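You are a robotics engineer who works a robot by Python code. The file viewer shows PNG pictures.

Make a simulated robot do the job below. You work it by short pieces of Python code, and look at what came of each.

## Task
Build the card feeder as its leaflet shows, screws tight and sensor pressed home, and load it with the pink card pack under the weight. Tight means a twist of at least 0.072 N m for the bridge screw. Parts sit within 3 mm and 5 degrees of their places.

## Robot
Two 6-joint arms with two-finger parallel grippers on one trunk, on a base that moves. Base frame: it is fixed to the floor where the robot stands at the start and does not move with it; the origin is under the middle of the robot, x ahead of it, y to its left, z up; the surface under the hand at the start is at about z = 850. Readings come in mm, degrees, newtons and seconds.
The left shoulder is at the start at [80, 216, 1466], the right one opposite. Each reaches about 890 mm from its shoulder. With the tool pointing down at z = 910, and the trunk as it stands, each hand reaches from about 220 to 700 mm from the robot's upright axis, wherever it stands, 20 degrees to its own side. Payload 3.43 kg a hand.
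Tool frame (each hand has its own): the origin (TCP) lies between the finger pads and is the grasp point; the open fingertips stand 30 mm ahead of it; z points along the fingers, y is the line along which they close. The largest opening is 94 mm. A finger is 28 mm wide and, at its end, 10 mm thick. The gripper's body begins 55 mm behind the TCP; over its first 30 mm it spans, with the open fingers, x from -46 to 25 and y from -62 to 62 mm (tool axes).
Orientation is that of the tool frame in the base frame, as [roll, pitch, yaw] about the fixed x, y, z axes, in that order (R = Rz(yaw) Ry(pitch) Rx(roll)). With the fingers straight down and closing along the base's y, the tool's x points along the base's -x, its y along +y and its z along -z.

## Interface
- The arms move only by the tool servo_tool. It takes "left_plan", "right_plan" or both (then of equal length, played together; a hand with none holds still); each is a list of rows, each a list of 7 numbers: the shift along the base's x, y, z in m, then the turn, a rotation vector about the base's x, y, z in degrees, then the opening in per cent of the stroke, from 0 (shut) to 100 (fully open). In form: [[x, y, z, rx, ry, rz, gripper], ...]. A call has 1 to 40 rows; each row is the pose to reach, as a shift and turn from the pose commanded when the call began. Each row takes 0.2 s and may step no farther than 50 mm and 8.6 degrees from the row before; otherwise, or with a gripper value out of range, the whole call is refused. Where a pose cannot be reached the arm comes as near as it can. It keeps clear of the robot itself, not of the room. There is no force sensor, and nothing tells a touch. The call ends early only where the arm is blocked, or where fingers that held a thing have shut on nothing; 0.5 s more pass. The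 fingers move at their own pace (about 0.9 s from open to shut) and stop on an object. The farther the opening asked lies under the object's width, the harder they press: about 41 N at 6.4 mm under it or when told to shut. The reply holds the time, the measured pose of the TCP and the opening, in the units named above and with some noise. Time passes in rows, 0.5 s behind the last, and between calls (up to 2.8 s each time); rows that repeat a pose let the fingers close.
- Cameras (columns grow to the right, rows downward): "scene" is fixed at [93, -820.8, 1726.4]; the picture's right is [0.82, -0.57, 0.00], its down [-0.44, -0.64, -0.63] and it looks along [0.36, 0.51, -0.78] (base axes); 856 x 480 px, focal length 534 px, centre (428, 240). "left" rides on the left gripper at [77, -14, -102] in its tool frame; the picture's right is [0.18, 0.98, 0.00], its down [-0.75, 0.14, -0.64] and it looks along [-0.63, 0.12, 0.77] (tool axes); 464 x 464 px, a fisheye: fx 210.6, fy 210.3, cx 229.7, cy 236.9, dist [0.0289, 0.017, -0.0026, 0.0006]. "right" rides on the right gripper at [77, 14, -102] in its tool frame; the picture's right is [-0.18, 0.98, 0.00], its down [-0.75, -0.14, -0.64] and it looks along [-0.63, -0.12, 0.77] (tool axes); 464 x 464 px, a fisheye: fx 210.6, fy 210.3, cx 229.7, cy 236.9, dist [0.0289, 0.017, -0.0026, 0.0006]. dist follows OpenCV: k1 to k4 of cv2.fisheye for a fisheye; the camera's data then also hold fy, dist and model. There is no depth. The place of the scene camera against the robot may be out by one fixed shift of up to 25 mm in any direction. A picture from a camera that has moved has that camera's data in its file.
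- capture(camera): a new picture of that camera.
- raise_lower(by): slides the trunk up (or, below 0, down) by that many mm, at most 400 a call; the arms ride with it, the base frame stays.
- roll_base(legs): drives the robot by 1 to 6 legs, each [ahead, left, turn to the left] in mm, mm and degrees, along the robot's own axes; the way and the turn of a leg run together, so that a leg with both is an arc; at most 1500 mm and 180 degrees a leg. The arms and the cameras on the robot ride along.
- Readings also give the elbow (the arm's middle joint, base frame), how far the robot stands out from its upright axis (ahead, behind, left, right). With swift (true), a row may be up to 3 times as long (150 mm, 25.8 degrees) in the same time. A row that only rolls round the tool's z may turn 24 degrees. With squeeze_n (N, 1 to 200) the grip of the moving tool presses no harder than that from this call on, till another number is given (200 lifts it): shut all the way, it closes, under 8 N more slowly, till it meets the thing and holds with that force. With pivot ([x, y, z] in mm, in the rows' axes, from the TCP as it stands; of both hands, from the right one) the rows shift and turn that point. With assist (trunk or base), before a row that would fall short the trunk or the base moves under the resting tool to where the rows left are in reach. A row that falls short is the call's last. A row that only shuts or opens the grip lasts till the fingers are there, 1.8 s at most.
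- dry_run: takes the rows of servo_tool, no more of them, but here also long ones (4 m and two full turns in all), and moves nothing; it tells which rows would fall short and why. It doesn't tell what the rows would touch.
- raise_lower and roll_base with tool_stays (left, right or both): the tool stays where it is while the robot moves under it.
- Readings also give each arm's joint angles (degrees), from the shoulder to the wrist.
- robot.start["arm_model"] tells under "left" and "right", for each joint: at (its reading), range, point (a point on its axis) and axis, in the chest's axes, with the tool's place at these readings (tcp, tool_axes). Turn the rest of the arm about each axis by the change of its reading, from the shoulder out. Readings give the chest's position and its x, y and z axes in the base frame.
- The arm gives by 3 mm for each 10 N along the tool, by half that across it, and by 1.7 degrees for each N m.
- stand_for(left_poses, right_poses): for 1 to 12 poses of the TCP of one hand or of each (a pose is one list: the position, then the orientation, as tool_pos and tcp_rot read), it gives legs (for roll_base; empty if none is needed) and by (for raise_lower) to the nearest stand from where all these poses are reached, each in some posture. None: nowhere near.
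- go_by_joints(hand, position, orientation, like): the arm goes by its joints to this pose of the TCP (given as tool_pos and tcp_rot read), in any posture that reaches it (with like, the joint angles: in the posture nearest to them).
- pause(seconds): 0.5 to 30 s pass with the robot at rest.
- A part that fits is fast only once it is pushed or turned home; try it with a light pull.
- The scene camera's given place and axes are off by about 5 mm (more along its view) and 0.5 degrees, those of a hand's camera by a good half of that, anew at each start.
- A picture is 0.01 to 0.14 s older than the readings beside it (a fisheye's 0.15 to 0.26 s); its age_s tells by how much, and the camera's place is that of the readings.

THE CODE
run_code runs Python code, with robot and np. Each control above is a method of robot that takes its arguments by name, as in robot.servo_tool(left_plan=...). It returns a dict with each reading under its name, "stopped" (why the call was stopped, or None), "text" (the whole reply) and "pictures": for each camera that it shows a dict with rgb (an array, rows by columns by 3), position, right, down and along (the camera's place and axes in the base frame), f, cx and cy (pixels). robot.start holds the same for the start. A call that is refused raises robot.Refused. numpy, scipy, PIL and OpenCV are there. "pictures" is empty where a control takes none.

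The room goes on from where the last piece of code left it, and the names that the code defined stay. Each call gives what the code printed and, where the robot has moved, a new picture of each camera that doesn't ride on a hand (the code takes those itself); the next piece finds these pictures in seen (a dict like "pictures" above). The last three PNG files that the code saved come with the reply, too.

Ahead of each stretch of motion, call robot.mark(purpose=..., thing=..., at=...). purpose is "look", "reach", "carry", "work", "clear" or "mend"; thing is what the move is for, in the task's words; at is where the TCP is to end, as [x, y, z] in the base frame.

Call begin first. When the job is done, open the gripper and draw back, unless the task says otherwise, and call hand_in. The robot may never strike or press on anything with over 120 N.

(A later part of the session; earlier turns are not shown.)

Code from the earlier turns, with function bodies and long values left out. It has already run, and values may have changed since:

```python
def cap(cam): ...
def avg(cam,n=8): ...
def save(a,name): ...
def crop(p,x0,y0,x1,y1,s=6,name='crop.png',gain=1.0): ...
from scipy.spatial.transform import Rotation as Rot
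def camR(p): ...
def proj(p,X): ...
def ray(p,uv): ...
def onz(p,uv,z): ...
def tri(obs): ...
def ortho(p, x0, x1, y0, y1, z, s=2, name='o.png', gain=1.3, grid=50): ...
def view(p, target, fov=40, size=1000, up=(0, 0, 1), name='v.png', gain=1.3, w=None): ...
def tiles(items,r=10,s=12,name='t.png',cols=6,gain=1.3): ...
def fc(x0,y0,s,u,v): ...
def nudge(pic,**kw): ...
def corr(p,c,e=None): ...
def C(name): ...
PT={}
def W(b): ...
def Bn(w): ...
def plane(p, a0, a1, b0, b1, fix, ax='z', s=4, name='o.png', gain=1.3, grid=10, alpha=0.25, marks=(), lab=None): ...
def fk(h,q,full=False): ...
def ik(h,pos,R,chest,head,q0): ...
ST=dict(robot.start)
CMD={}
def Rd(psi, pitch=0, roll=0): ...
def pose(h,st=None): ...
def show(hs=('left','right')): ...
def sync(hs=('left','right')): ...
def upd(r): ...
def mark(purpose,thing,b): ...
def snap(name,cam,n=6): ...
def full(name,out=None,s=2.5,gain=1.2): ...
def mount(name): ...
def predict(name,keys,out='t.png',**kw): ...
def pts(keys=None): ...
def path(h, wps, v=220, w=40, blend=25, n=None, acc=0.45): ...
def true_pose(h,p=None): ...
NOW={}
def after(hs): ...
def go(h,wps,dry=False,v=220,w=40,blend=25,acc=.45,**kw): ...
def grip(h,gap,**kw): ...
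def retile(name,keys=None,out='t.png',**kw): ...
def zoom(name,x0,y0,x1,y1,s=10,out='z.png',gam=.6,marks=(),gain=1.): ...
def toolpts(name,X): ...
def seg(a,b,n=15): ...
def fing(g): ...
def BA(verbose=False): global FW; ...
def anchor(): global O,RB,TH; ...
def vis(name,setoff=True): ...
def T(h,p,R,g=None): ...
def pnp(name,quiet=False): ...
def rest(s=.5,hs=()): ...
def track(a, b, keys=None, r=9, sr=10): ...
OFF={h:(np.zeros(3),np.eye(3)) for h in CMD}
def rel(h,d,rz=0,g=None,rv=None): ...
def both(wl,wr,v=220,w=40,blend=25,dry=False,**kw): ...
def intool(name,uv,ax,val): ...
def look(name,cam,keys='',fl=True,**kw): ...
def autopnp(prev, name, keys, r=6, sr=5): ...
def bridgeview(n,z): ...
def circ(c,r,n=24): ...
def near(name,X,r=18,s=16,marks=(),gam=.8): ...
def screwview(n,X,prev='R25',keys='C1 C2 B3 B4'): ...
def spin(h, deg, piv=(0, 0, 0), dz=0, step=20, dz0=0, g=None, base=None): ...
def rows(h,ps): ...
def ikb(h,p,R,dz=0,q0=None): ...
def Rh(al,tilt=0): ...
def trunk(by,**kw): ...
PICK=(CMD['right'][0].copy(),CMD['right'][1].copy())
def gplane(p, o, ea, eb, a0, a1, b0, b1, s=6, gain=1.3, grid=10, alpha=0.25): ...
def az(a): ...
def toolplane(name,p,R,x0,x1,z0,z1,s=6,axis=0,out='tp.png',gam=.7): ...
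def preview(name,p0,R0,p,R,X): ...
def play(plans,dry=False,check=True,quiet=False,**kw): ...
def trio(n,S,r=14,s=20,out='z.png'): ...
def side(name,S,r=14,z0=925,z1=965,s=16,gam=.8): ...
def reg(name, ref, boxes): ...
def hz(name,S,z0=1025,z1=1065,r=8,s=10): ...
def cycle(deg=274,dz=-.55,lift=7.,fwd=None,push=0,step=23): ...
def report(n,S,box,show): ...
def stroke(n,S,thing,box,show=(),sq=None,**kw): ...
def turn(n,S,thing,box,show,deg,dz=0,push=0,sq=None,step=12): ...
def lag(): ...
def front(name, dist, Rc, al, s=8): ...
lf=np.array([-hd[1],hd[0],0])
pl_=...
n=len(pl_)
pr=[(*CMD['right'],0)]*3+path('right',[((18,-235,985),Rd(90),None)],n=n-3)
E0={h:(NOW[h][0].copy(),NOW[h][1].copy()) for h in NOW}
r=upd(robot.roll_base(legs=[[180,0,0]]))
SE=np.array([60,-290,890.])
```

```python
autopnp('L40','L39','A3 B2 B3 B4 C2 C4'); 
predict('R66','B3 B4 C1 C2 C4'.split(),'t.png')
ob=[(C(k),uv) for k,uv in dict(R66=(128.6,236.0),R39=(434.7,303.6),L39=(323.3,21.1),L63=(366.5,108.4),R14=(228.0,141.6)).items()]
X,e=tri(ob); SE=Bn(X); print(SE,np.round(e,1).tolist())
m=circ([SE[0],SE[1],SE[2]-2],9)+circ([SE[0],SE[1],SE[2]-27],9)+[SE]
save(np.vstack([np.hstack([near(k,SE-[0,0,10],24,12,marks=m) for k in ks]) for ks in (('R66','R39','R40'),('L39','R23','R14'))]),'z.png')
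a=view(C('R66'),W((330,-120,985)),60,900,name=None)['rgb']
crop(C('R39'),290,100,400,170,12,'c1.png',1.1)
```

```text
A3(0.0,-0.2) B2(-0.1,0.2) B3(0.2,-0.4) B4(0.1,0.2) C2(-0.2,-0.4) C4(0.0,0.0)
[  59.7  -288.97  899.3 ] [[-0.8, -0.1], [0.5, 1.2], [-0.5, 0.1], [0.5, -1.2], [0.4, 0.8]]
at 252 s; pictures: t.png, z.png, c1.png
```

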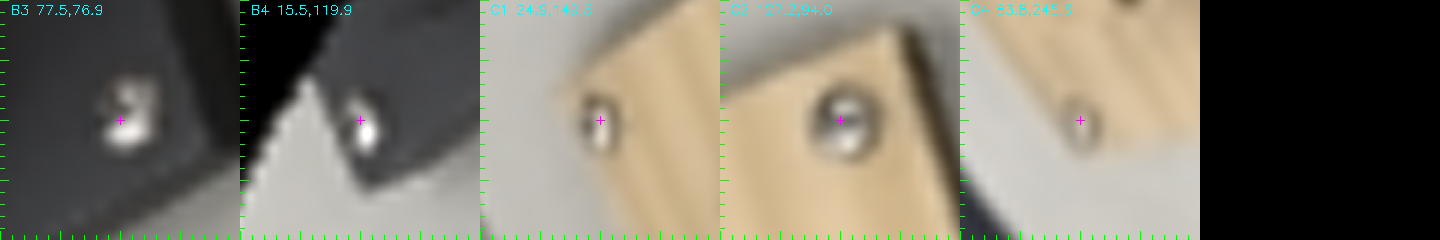

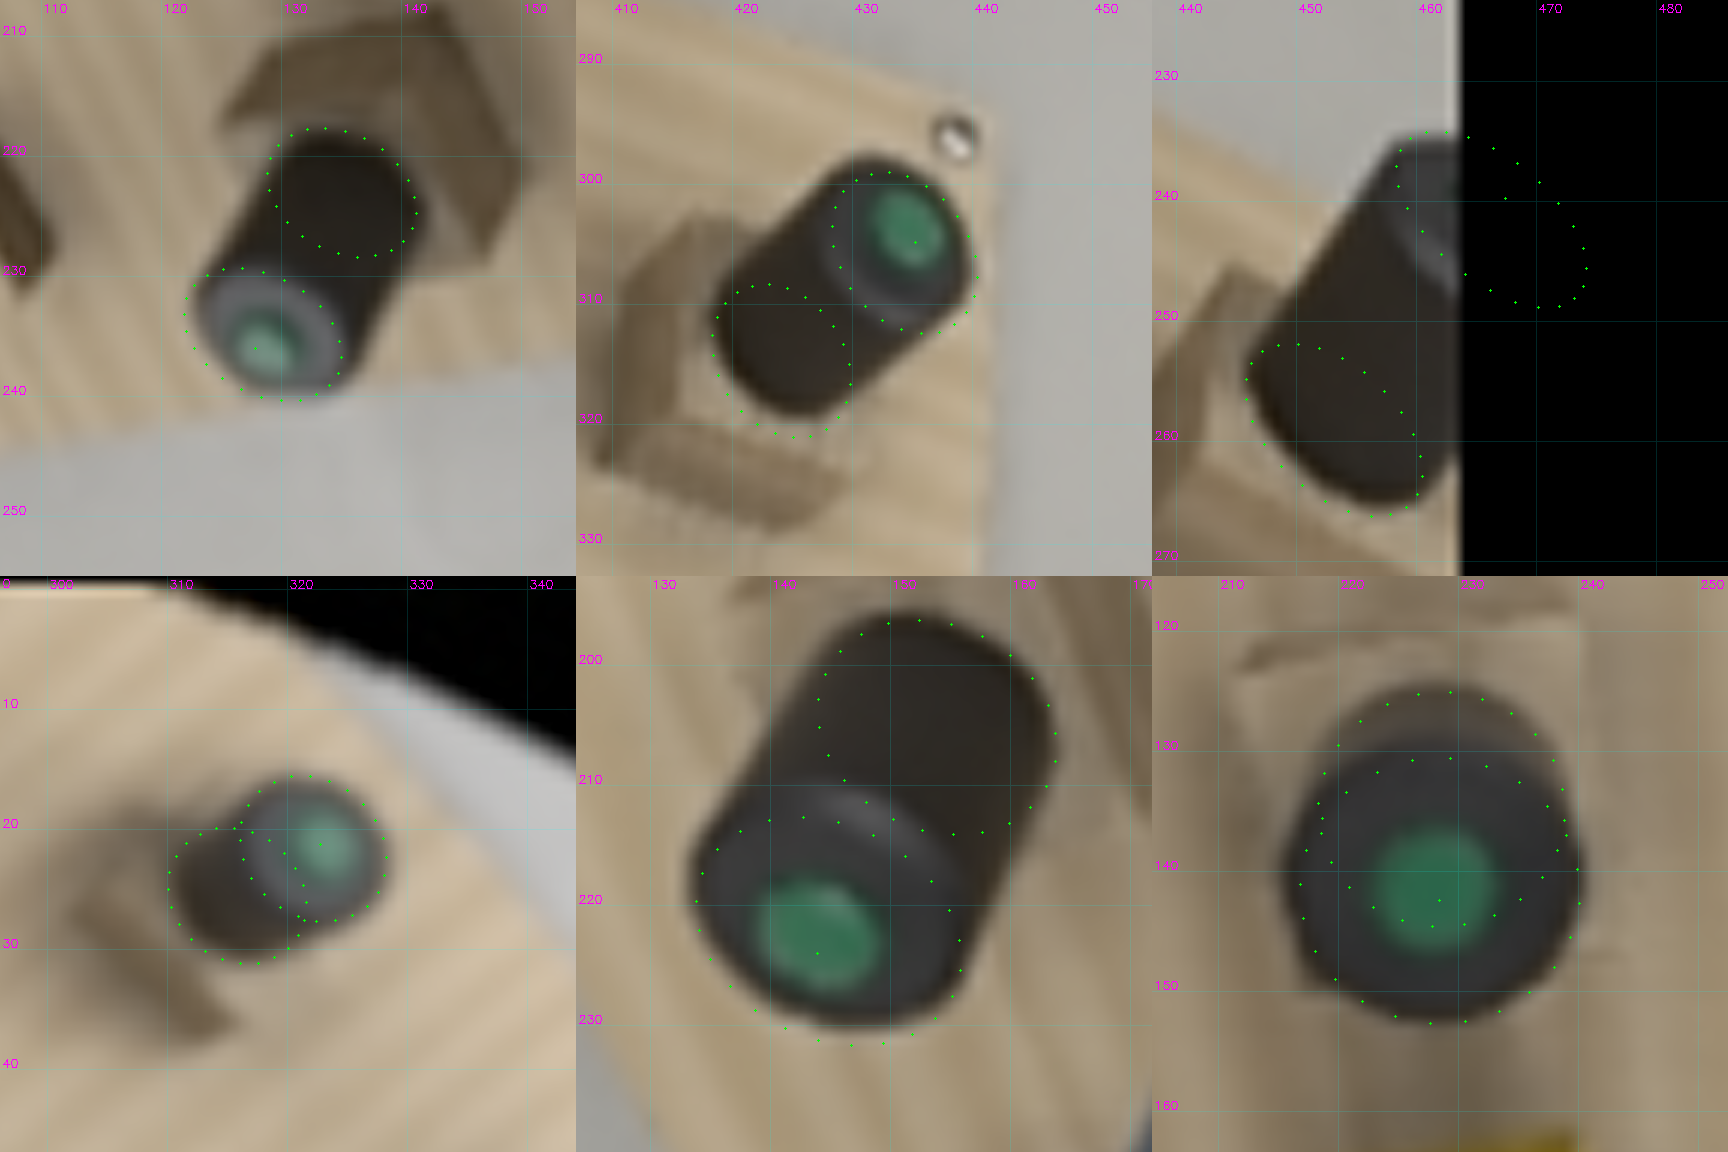

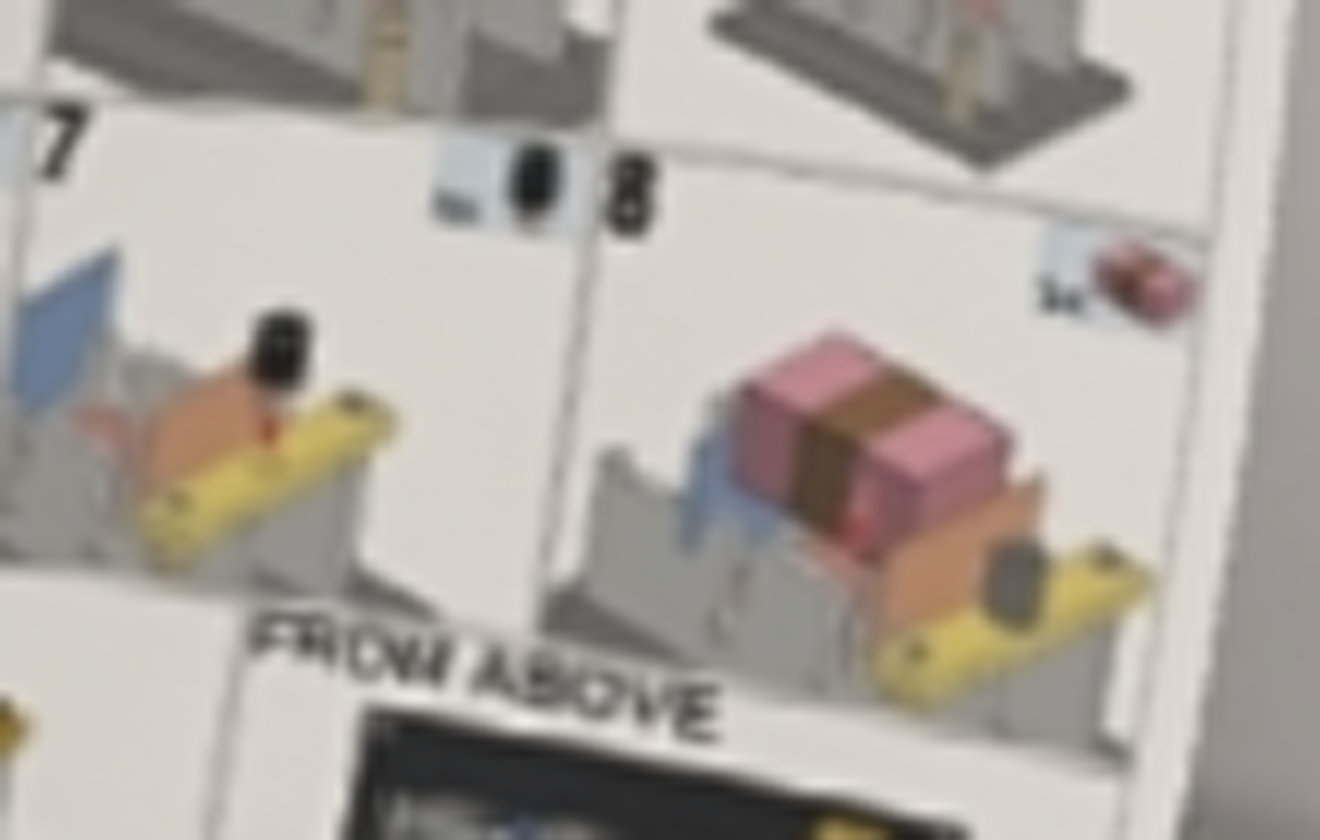

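```python
nudge('R66',B3=(.7,-.2),B4=(.2,.3),C1=(0,.4),C2=(.4,.4),C4=(0,.4)); pnp('R66'); vis('R66')
OFF['right']=(np.array([0,.6,0.2]),np.eye(3))
Rp=Rot.from_euler('x',-.6,degrees=True).as_matrix()@Rd(90)
mark('carry','screwdriver back to its place',(198.1,-235.3,883.6))
ps=path('right',[T('right',(198.1,-235.3,889),Rp)],v=150); e_=T('right',(198.1,-235.3,883.6),Rp)
ps+=[(e_[0]+[0,0,2],Rp,0),(e_[0],Rp,0)]
play({'right':ps})
mark('clear','screwdriver',(198.1,-235.3,883.6))
grip('right',46)
look('R67','right')
```

```text
B4(-0.1,-0.1) C1(0.1,-0.2) B3(-0.4,0.4) C2(-0.0,-0.2) C4(0.1,-0.1)
R66 seen tcp [ 198.05 -233.06  984.74] psi 89.99 lean [-0.14 -0.11] tip [ 197.97 -233.12  954.74] | vs reading [-0.75  0.61  0.02] [ 0.09  0.03 -0.01]
right cmd [ 198.1 -235.9  883.4] is [ 196.91 -234.71  882.76] err [-1.19  1.19 -0.64] [-0.04 -0.17 -0.1 ] read [ 196.38 -235.59  883.16] gap 26.5 q [ 23.   17.3   0.   65.1  -0.6 -82.1  67.3]
t 253.9 stopped None chest [202.2, -113.3, 1501.8]
right cmd [ 198.1 -235.9  883.4] is [ 197.35 -234.22  882.54] err [-0.75  1.68 -0.86] [-0.02 -0.11 -0.05] read [ 196.67 -235.5   882.66] gap 45.8 q [ 23.   17.4   0.   64.8  -0.6 -81.9  67.3]
t 255.3 stopped None chest [202.1, -113.2, 1501.7]
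at 255 s; pictures: scene, R67.png
```

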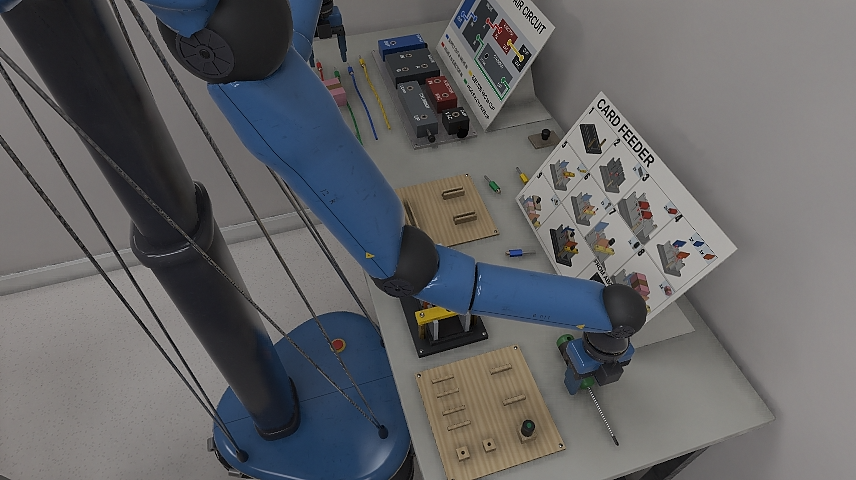

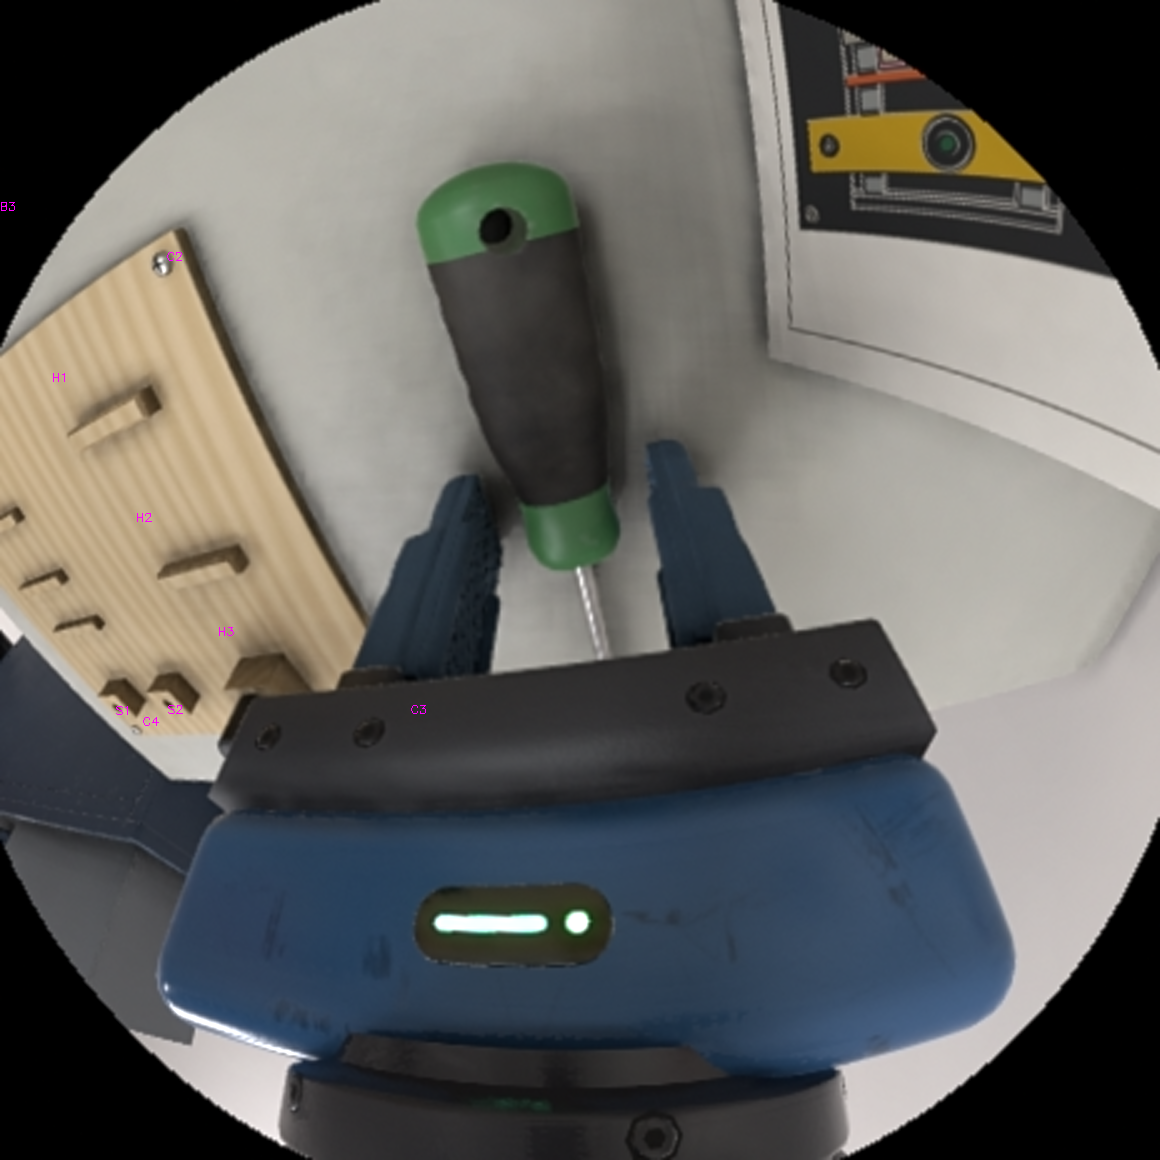

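```python
OFF['right']=(np.array([-.6,.8,0.]),np.eye(3))
mark('reach','sensor',(60.1,-288.8,907))
go('right',[T('right',(197.5,-236,940),Rd(90)),T('right',(60.1,-288.8,952),Rd(90),40),T('right',(60.1,-288.8,907),Rd(90),40)],v=200,blend=18)
rest(.5,['right']); look('R68','right','C1 C2 C3')
```

```text
right cmd [  60.7 -289.6  907. ] is [  60.46 -288.23  906.66] err [-0.24  1.37 -0.34] [-0.07  0.13 -0.04] read [  60.53 -288.25  907.26] gap 40.5 q [ 39.6   1.4   0.   90.1  -0.2 -91.5  50.6]
t 257.5 stopped None chest [202.4, -113.3, 1501.8]
right cmd [  60.7 -289.6  907. ] is [  60.17 -288.01  906.47] err [-0.53  1.59 -0.53] [-0.07  0.13 -0.04] read [  60.35 -288.    907.06] gap 40.5 q [ 39.5   1.4   0.   90.1  -0.2 -91.5  50.6]
t 258.0 stopped None chest [202.2, -113.4, 1501.7]
at 258 s; pictures: scene, R68.png, t_R68.png
```

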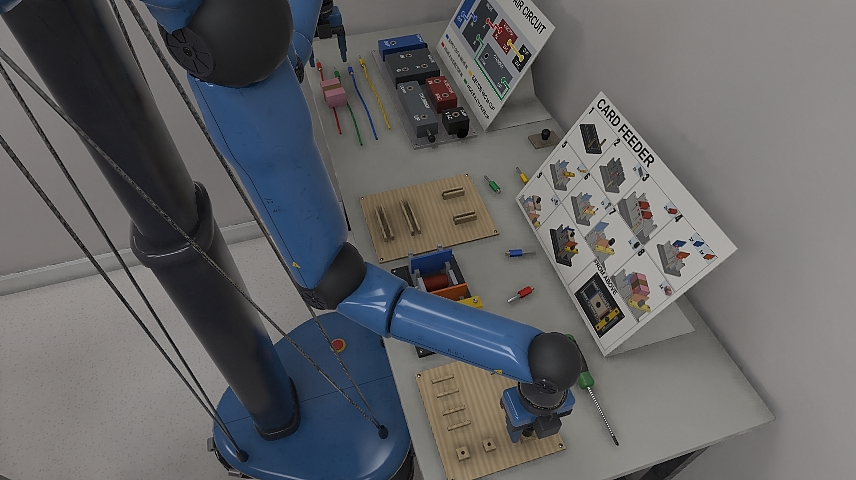

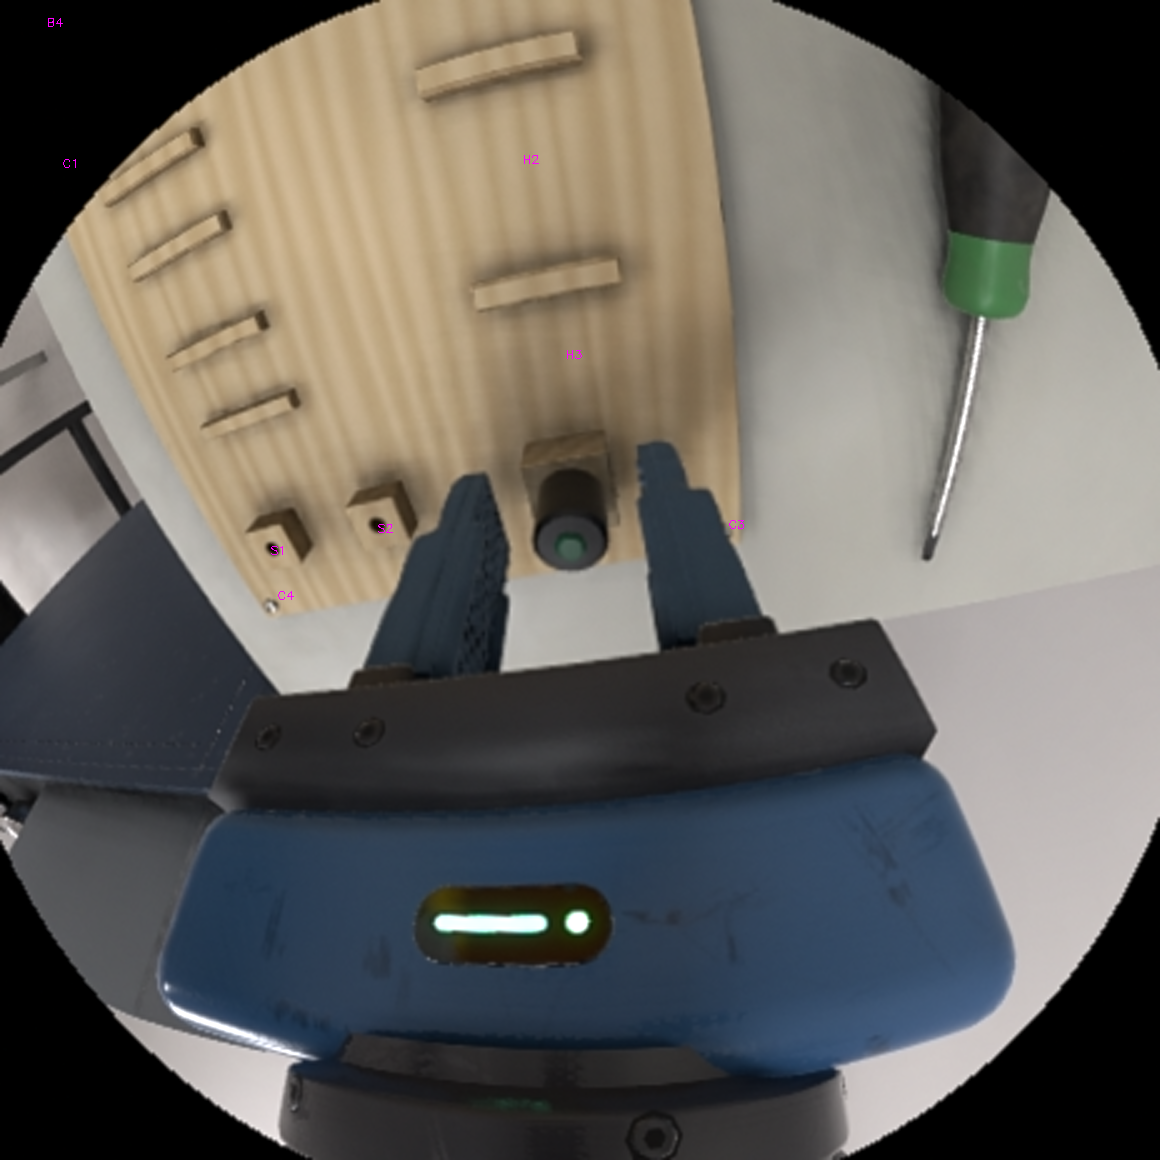

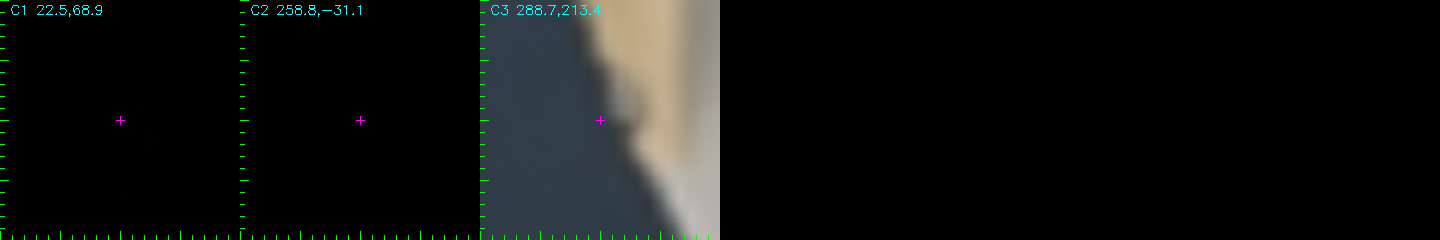

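```python
def tc(z,r,c=(0,0),n=24): return [(c[0]+r*np.cos(a),c[1]+r*np.sin(a),z) for a in np.linspace(0,2*np.pi,n,endpoint=False)]
m=tc(10.5,9)+tc(36.3,9)+[(0,0,8)]+[(14,s*20.25,z) for s in(-1,1) for z in (5,15,25,30)]
zoom('R68',190,165,265,240,14,'z.png',marks=proj(C('R68'),toolpts('R68',m)))
print(intool('R68',fc(0,0,2.5,570.5,548),2,8))
```

```text
[-1.44  0.01  8.  ]
at 258 s; pictures: z.png
```

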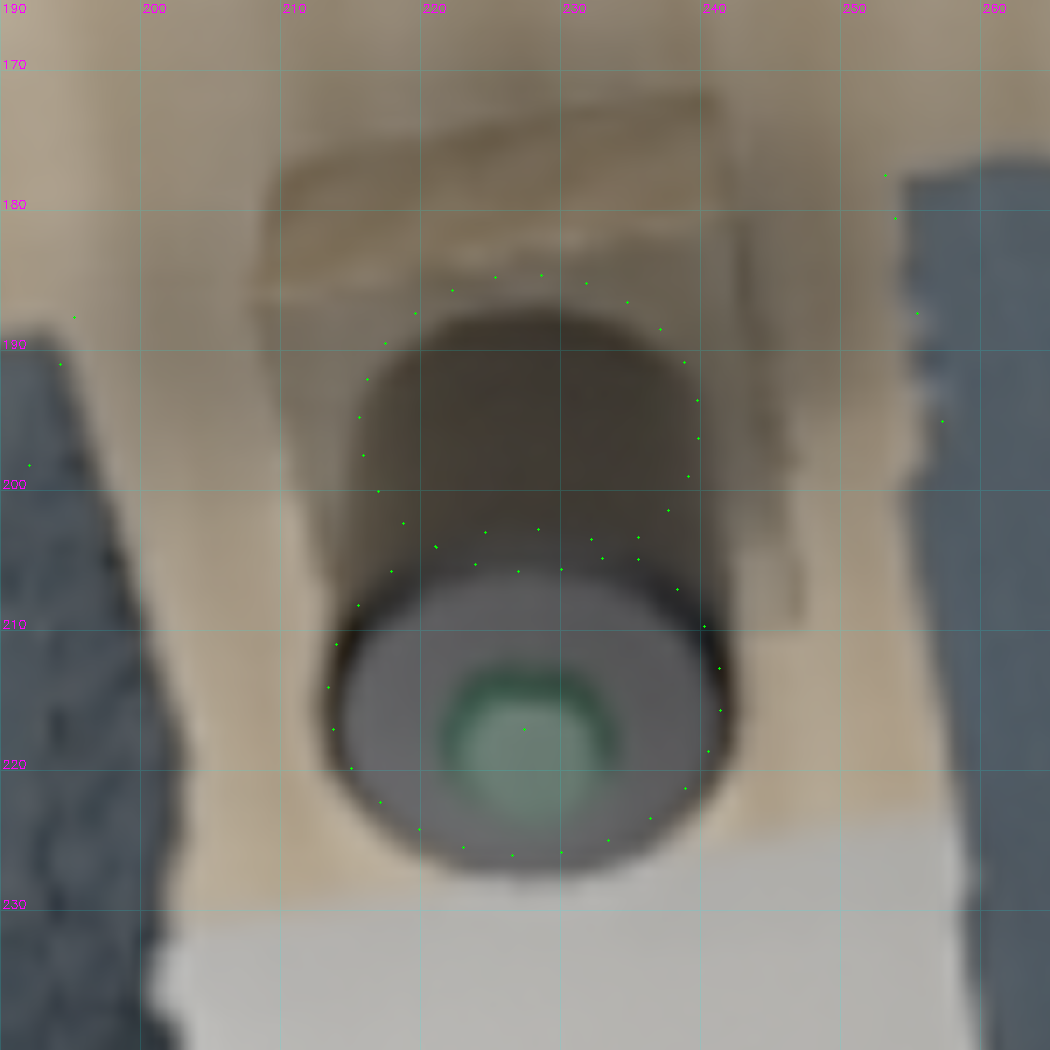

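```python
grip('right',0,squeeze_n=200)
OFF['right']=(np.array([-.5,1.4,-.5]),np.eye(3))
mark('carry','sensor',(0.2,-63.9,992))
go('right',[rel('right',(0,0,45)),T('right',(8,-105,1003),Rd(90)),T('right',(0.2,-63.9,992),Rd(90))],v=180,blend=20)
rest(.5,['right']); look('R69','right'); snap('S69','scene')
zoom('R69',185,140,270,235,11,'z.png',marks=proj(C('R69'),toolpts('R69',m)))
```

```text
right cmd [  60.7 -289.6  907. ] is [  60.15 -287.93  906.89] err [-0.55  1.67 -0.11] [-0.08  0.13 -0.04] read [  60.32 -287.9   907.36] gap 18.5 q [ 39.5   1.4   0.   90.2  -0.2 -91.5  50.7]
t 258.8 stopped None chest [202.1, -113.2, 1501.8]
right cmd [  0.7 -65.3 992.5] is [  0.31 -64.05 993.17] err [-0.39  1.25  0.67] [-0.15  0.09  0.03] read [  0.56 -64.32 992.56] gap 18.5 q [   2.   -20.8    0.   126.    -0.2 -105.3   88.2]
t 261.4 stopped None chest [202.1, -113.2, 1501.8]
right cmd [  0.7 -65.3 992.5] is [  0.34 -63.86 992.95] err [-0.36  1.44  0.45] [-0.15  0.07  0.07] read [  0.69 -64.07 992.36] gap 18.5 q [   2.   -20.8    0.   125.9   -0.2 -105.3   88.2]
t 261.9 stopped None chest [202.0, -113.1, 1501.8]
at 262 s; pictures: scene, R69.png, z.png
```

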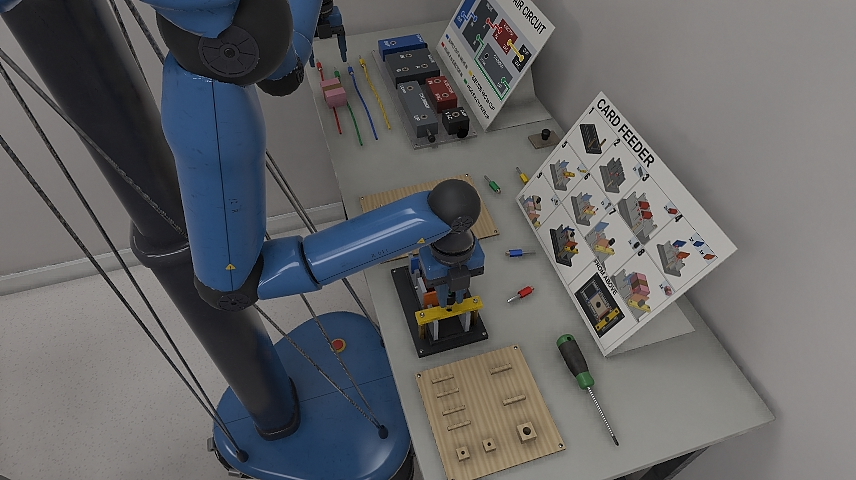

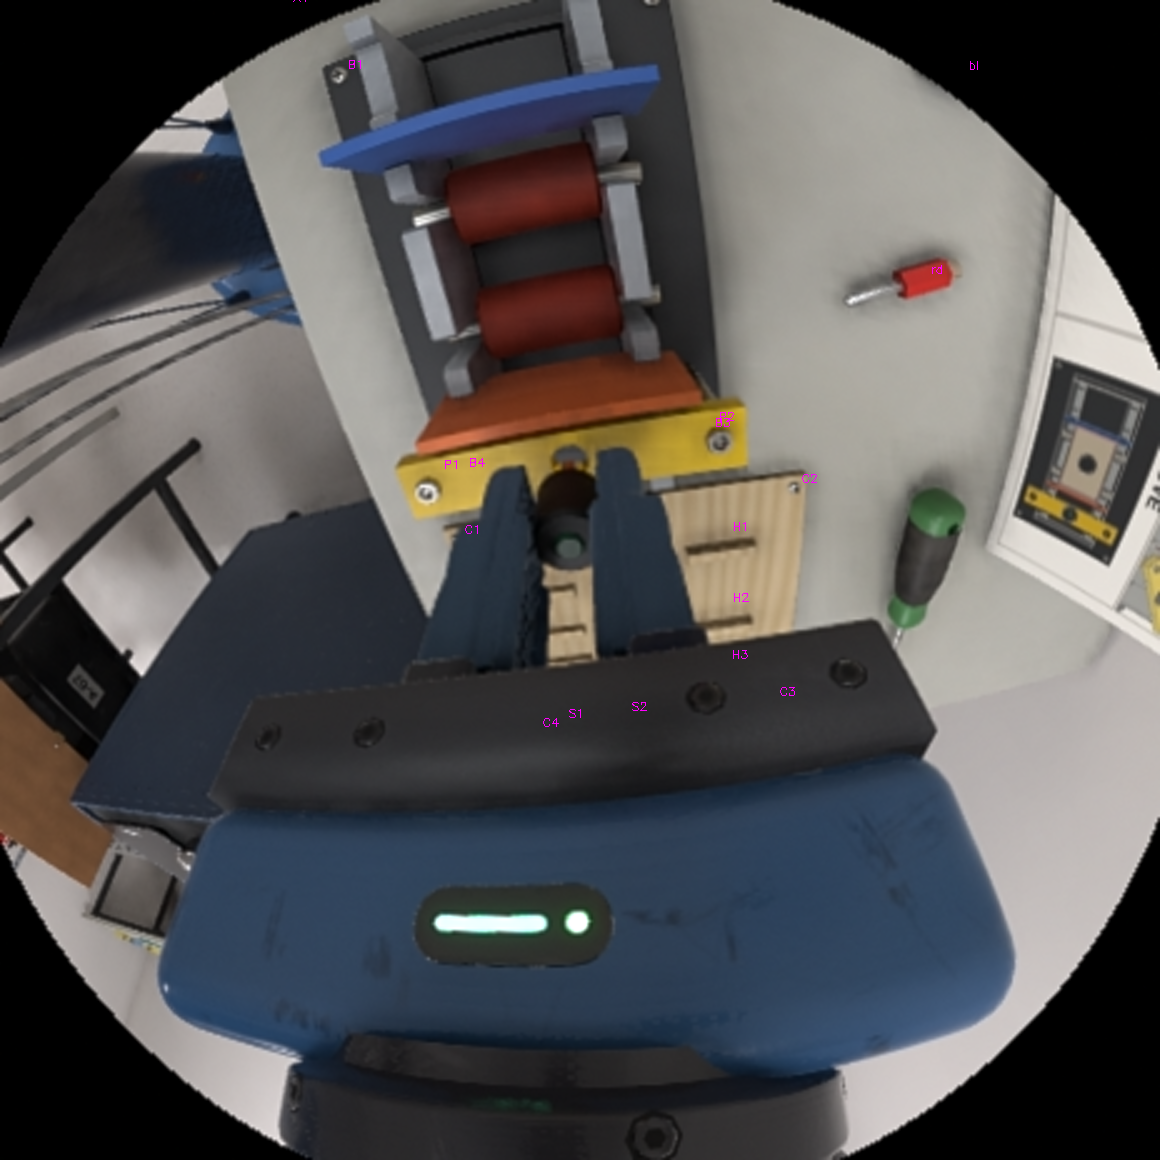

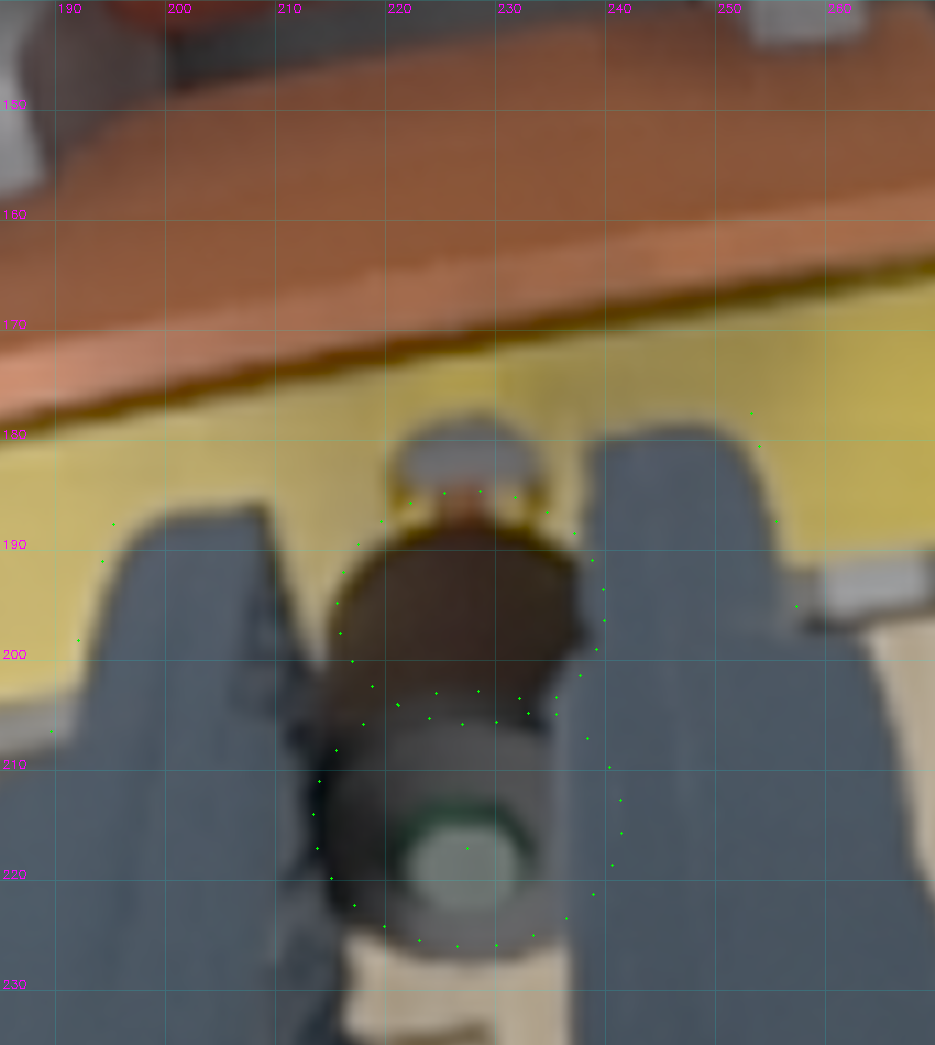

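```python
PT['N']=W([-49.8,-65.5,936.3]); PT['F']=W([50.2,-65.3,936.3])
predict('R69','N F B1 C2'.split(),'t.png')
HO=np.array([.2,-65.4,933.8])
save(np.hstack([near('S69',HO+[0,0,10],18,18,marks=circ(HO,6.3)),near('S51',HO+[0,0,10],18,18,marks=circ(HO,6.3)),near('R51',HO,18,18,marks=circ(HO,6.3))]),'z2.png')
```

```text
at 262 s; pictures: t.png, z2.png
```

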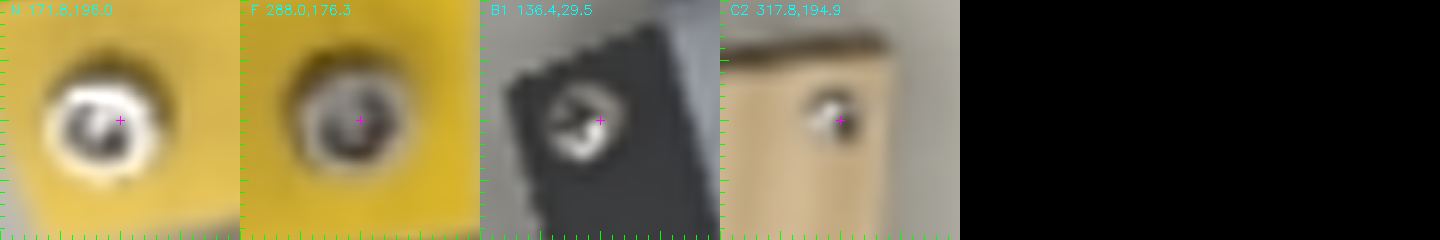

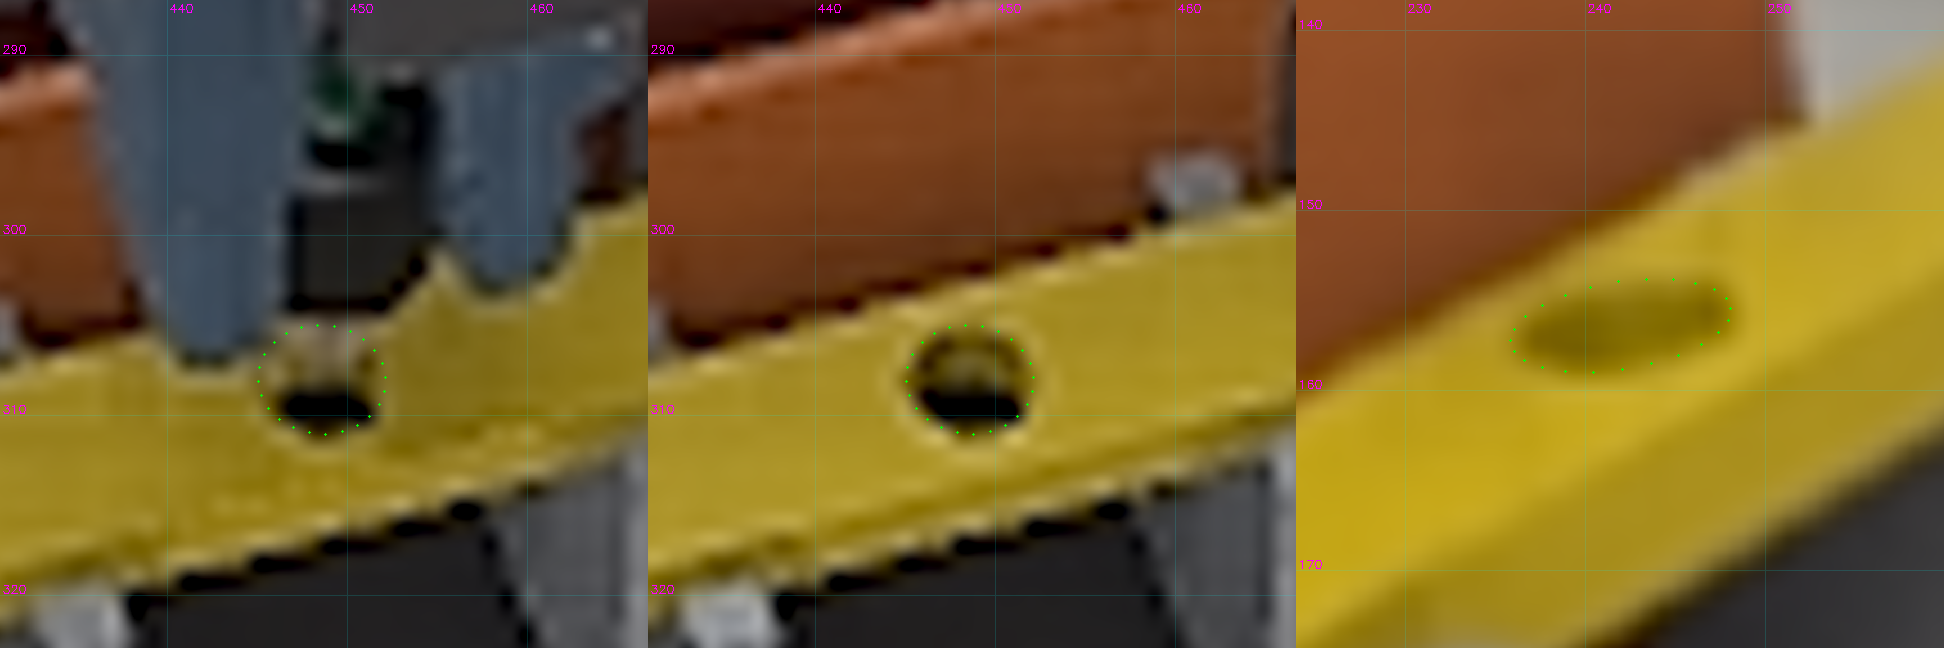

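```python
nudge('R69',N=(-1.2,0),F=(-.7,-.3),B1=(-1.2,.1),C2=(-.5,-.4)); pnp('R69'); p,R_=vis('R69',False)
print('hole in tool',R_.T@(HO-p))
cs=(-1.5,-.3)
m=tc(10.5,9.3,cs)+tc(35.3,9,cs)+[(*cs,8)]+tc(48,5,cs)
a=zoom('R69',205,170,250,230,18,None,marks=proj(C('R69'),toolpts('R69',m)) if False else proj(C('R69'),W(np.array(m)@R_.T+p)))
b=zoom('R69',205,170,250,230,18,None,marks=proj(C('R69'),W(np.array(circ(HO,6.3)+circ(HO-[0,0,10],5.5)))))
save(np.hstack([a,b]),'z.png')
save(np.hstack([near('S69',HO+[0,0,10],18,24,marks=np.array(m)@R_.T+p),near('S69',(60.1,-288.8,870.3),18,24,marks=circ((60.1,-288.8,870.3),6))]),'z2.png')
```

```text
N(0.2,0.0) F(-0.2,0.0) B1(0.1,-0.1) C2(-0.0,0.2)
R69 seen tcp [  1.02 -64.19 992.77] psi 90.02 lean [ 0.   -0.17] tip [  1.02 -64.28 962.77] | vs reading [ 0.68 -0.33 -0.18] [-0.03 -0.08 -0.05]
hole in tool [-1.03 -0.82 58.97]
at 262 s; pictures: z.png, z2.png
```

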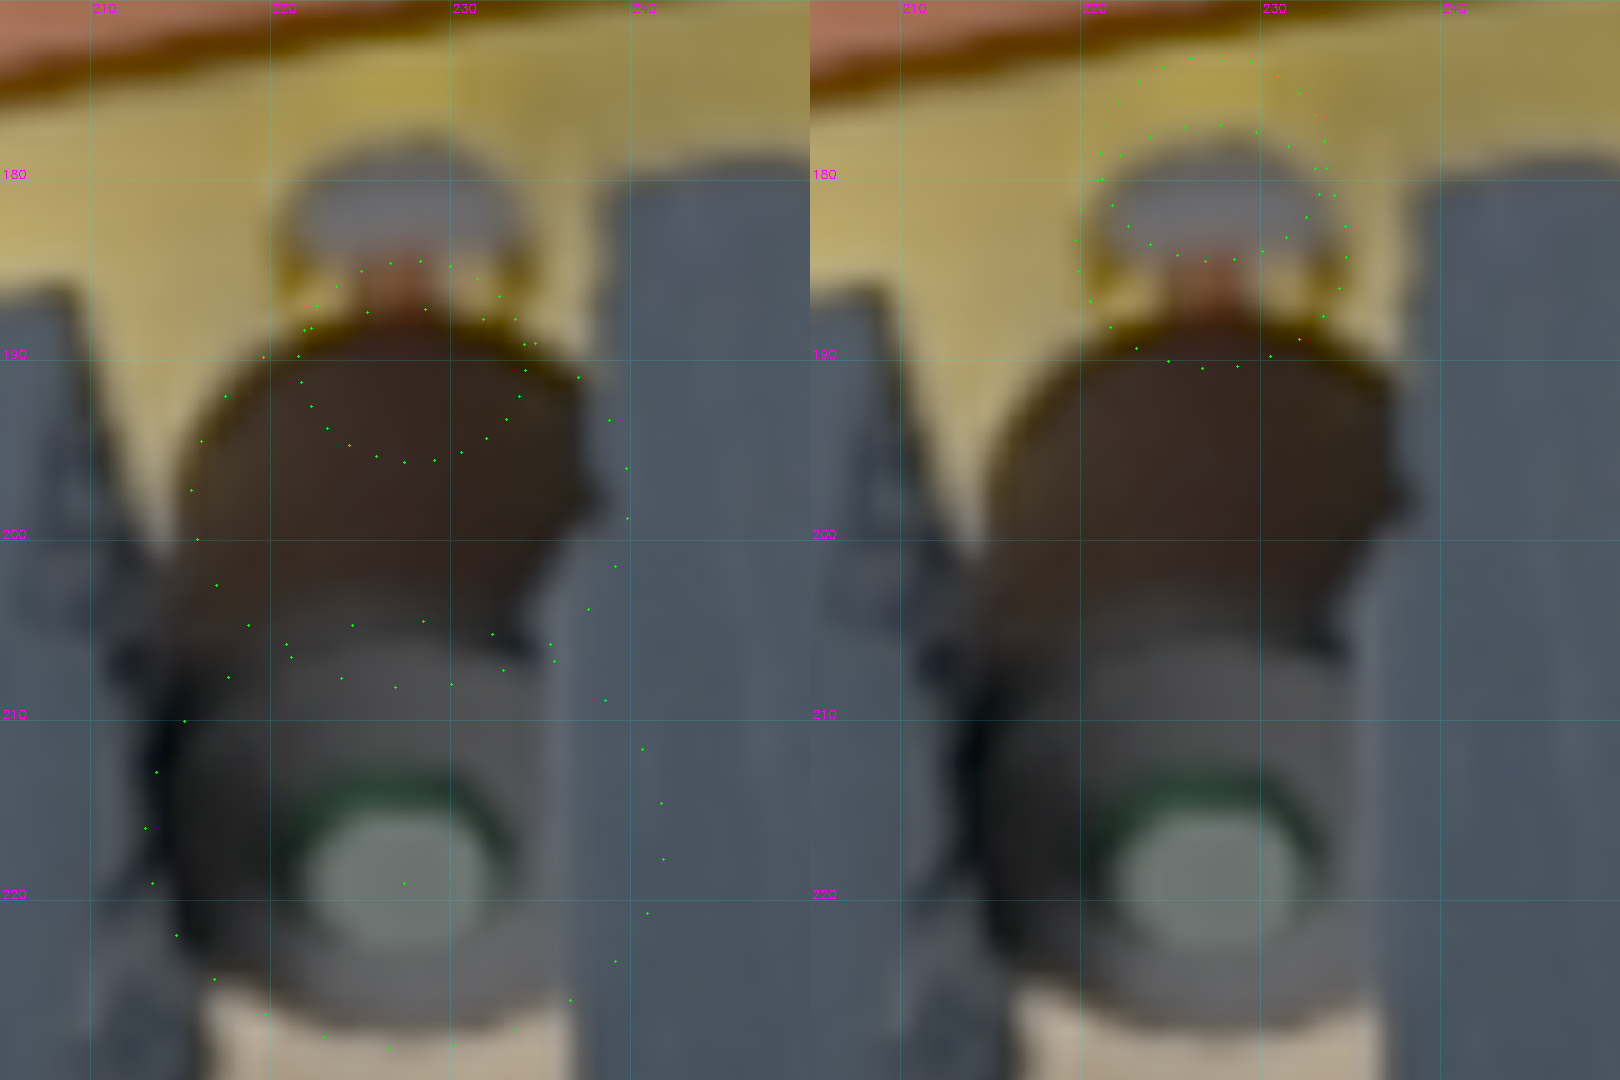

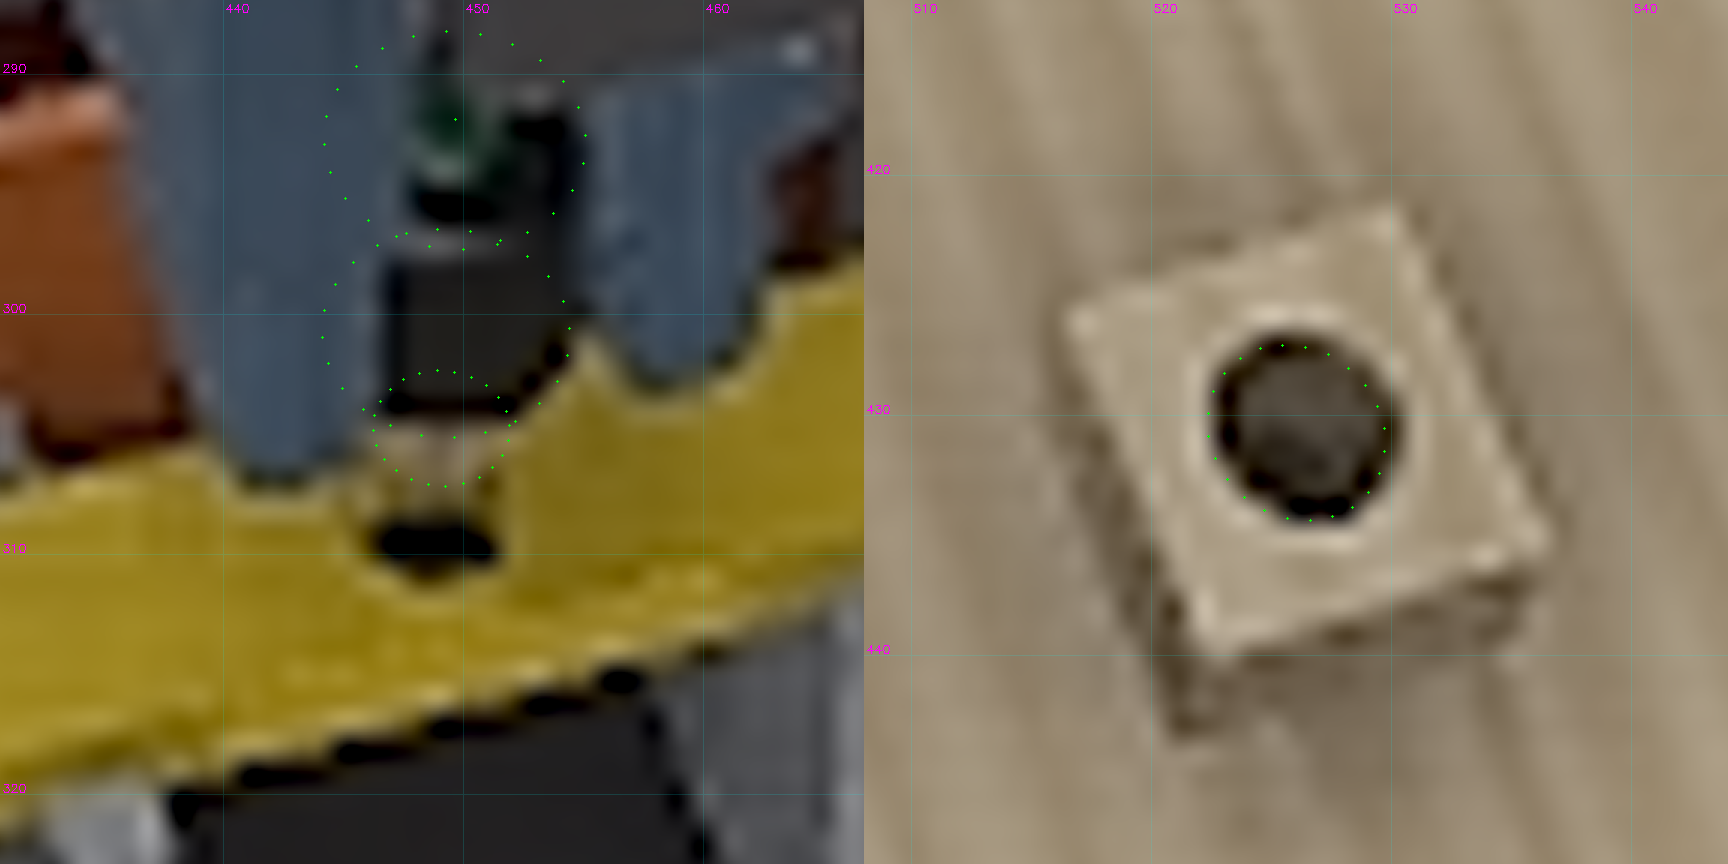

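```python
Z69=CMD['right'][0].copy()
mark('work','sensor',(0.7,-64,967))
p0,R0=CMD['right']; play({'right':[(p0+[-.25,.2,z],R0,0) for z in (-3,-7,-10.5,-14,-17,-20,-23,-25.5,-27)]})
rest(.5,['right']); look('R70','right','N F C2'); snap('S70','scene')
zoom('R70',185,150,270,235,11,'z.png')
```

```text
right cmd [  0.45 -65.1  965.5 ] is [ -0.73 -64.75 967.8 ] err [-1.18  0.35  2.3 ] [-0.19  0.02 -0.07] read [  0.16 -65.39 968.06] gap 18.5 q [   2.   -21.3    0.   121.8   -0.2 -100.6   88.1]
t 263.9 stopped None chest [201.4, -115.1, 1502.0]
right cmd [  0.45 -65.1  965.5 ] is [ -0.71 -64.75 967.8 ] err [-1.16  0.35  2.3 ] [-0.19  0.01 -0.07] read [  0.16 -65.39 968.06] gap 18.5 q [   2.1  -21.2    0.   121.8   -0.2 -100.6   88.1]
t 264.4 stopped None chest [201.2, -114.8, 1501.9]
at 264 s; pictures: scene, R70.png, t_R70.png, z.png
```

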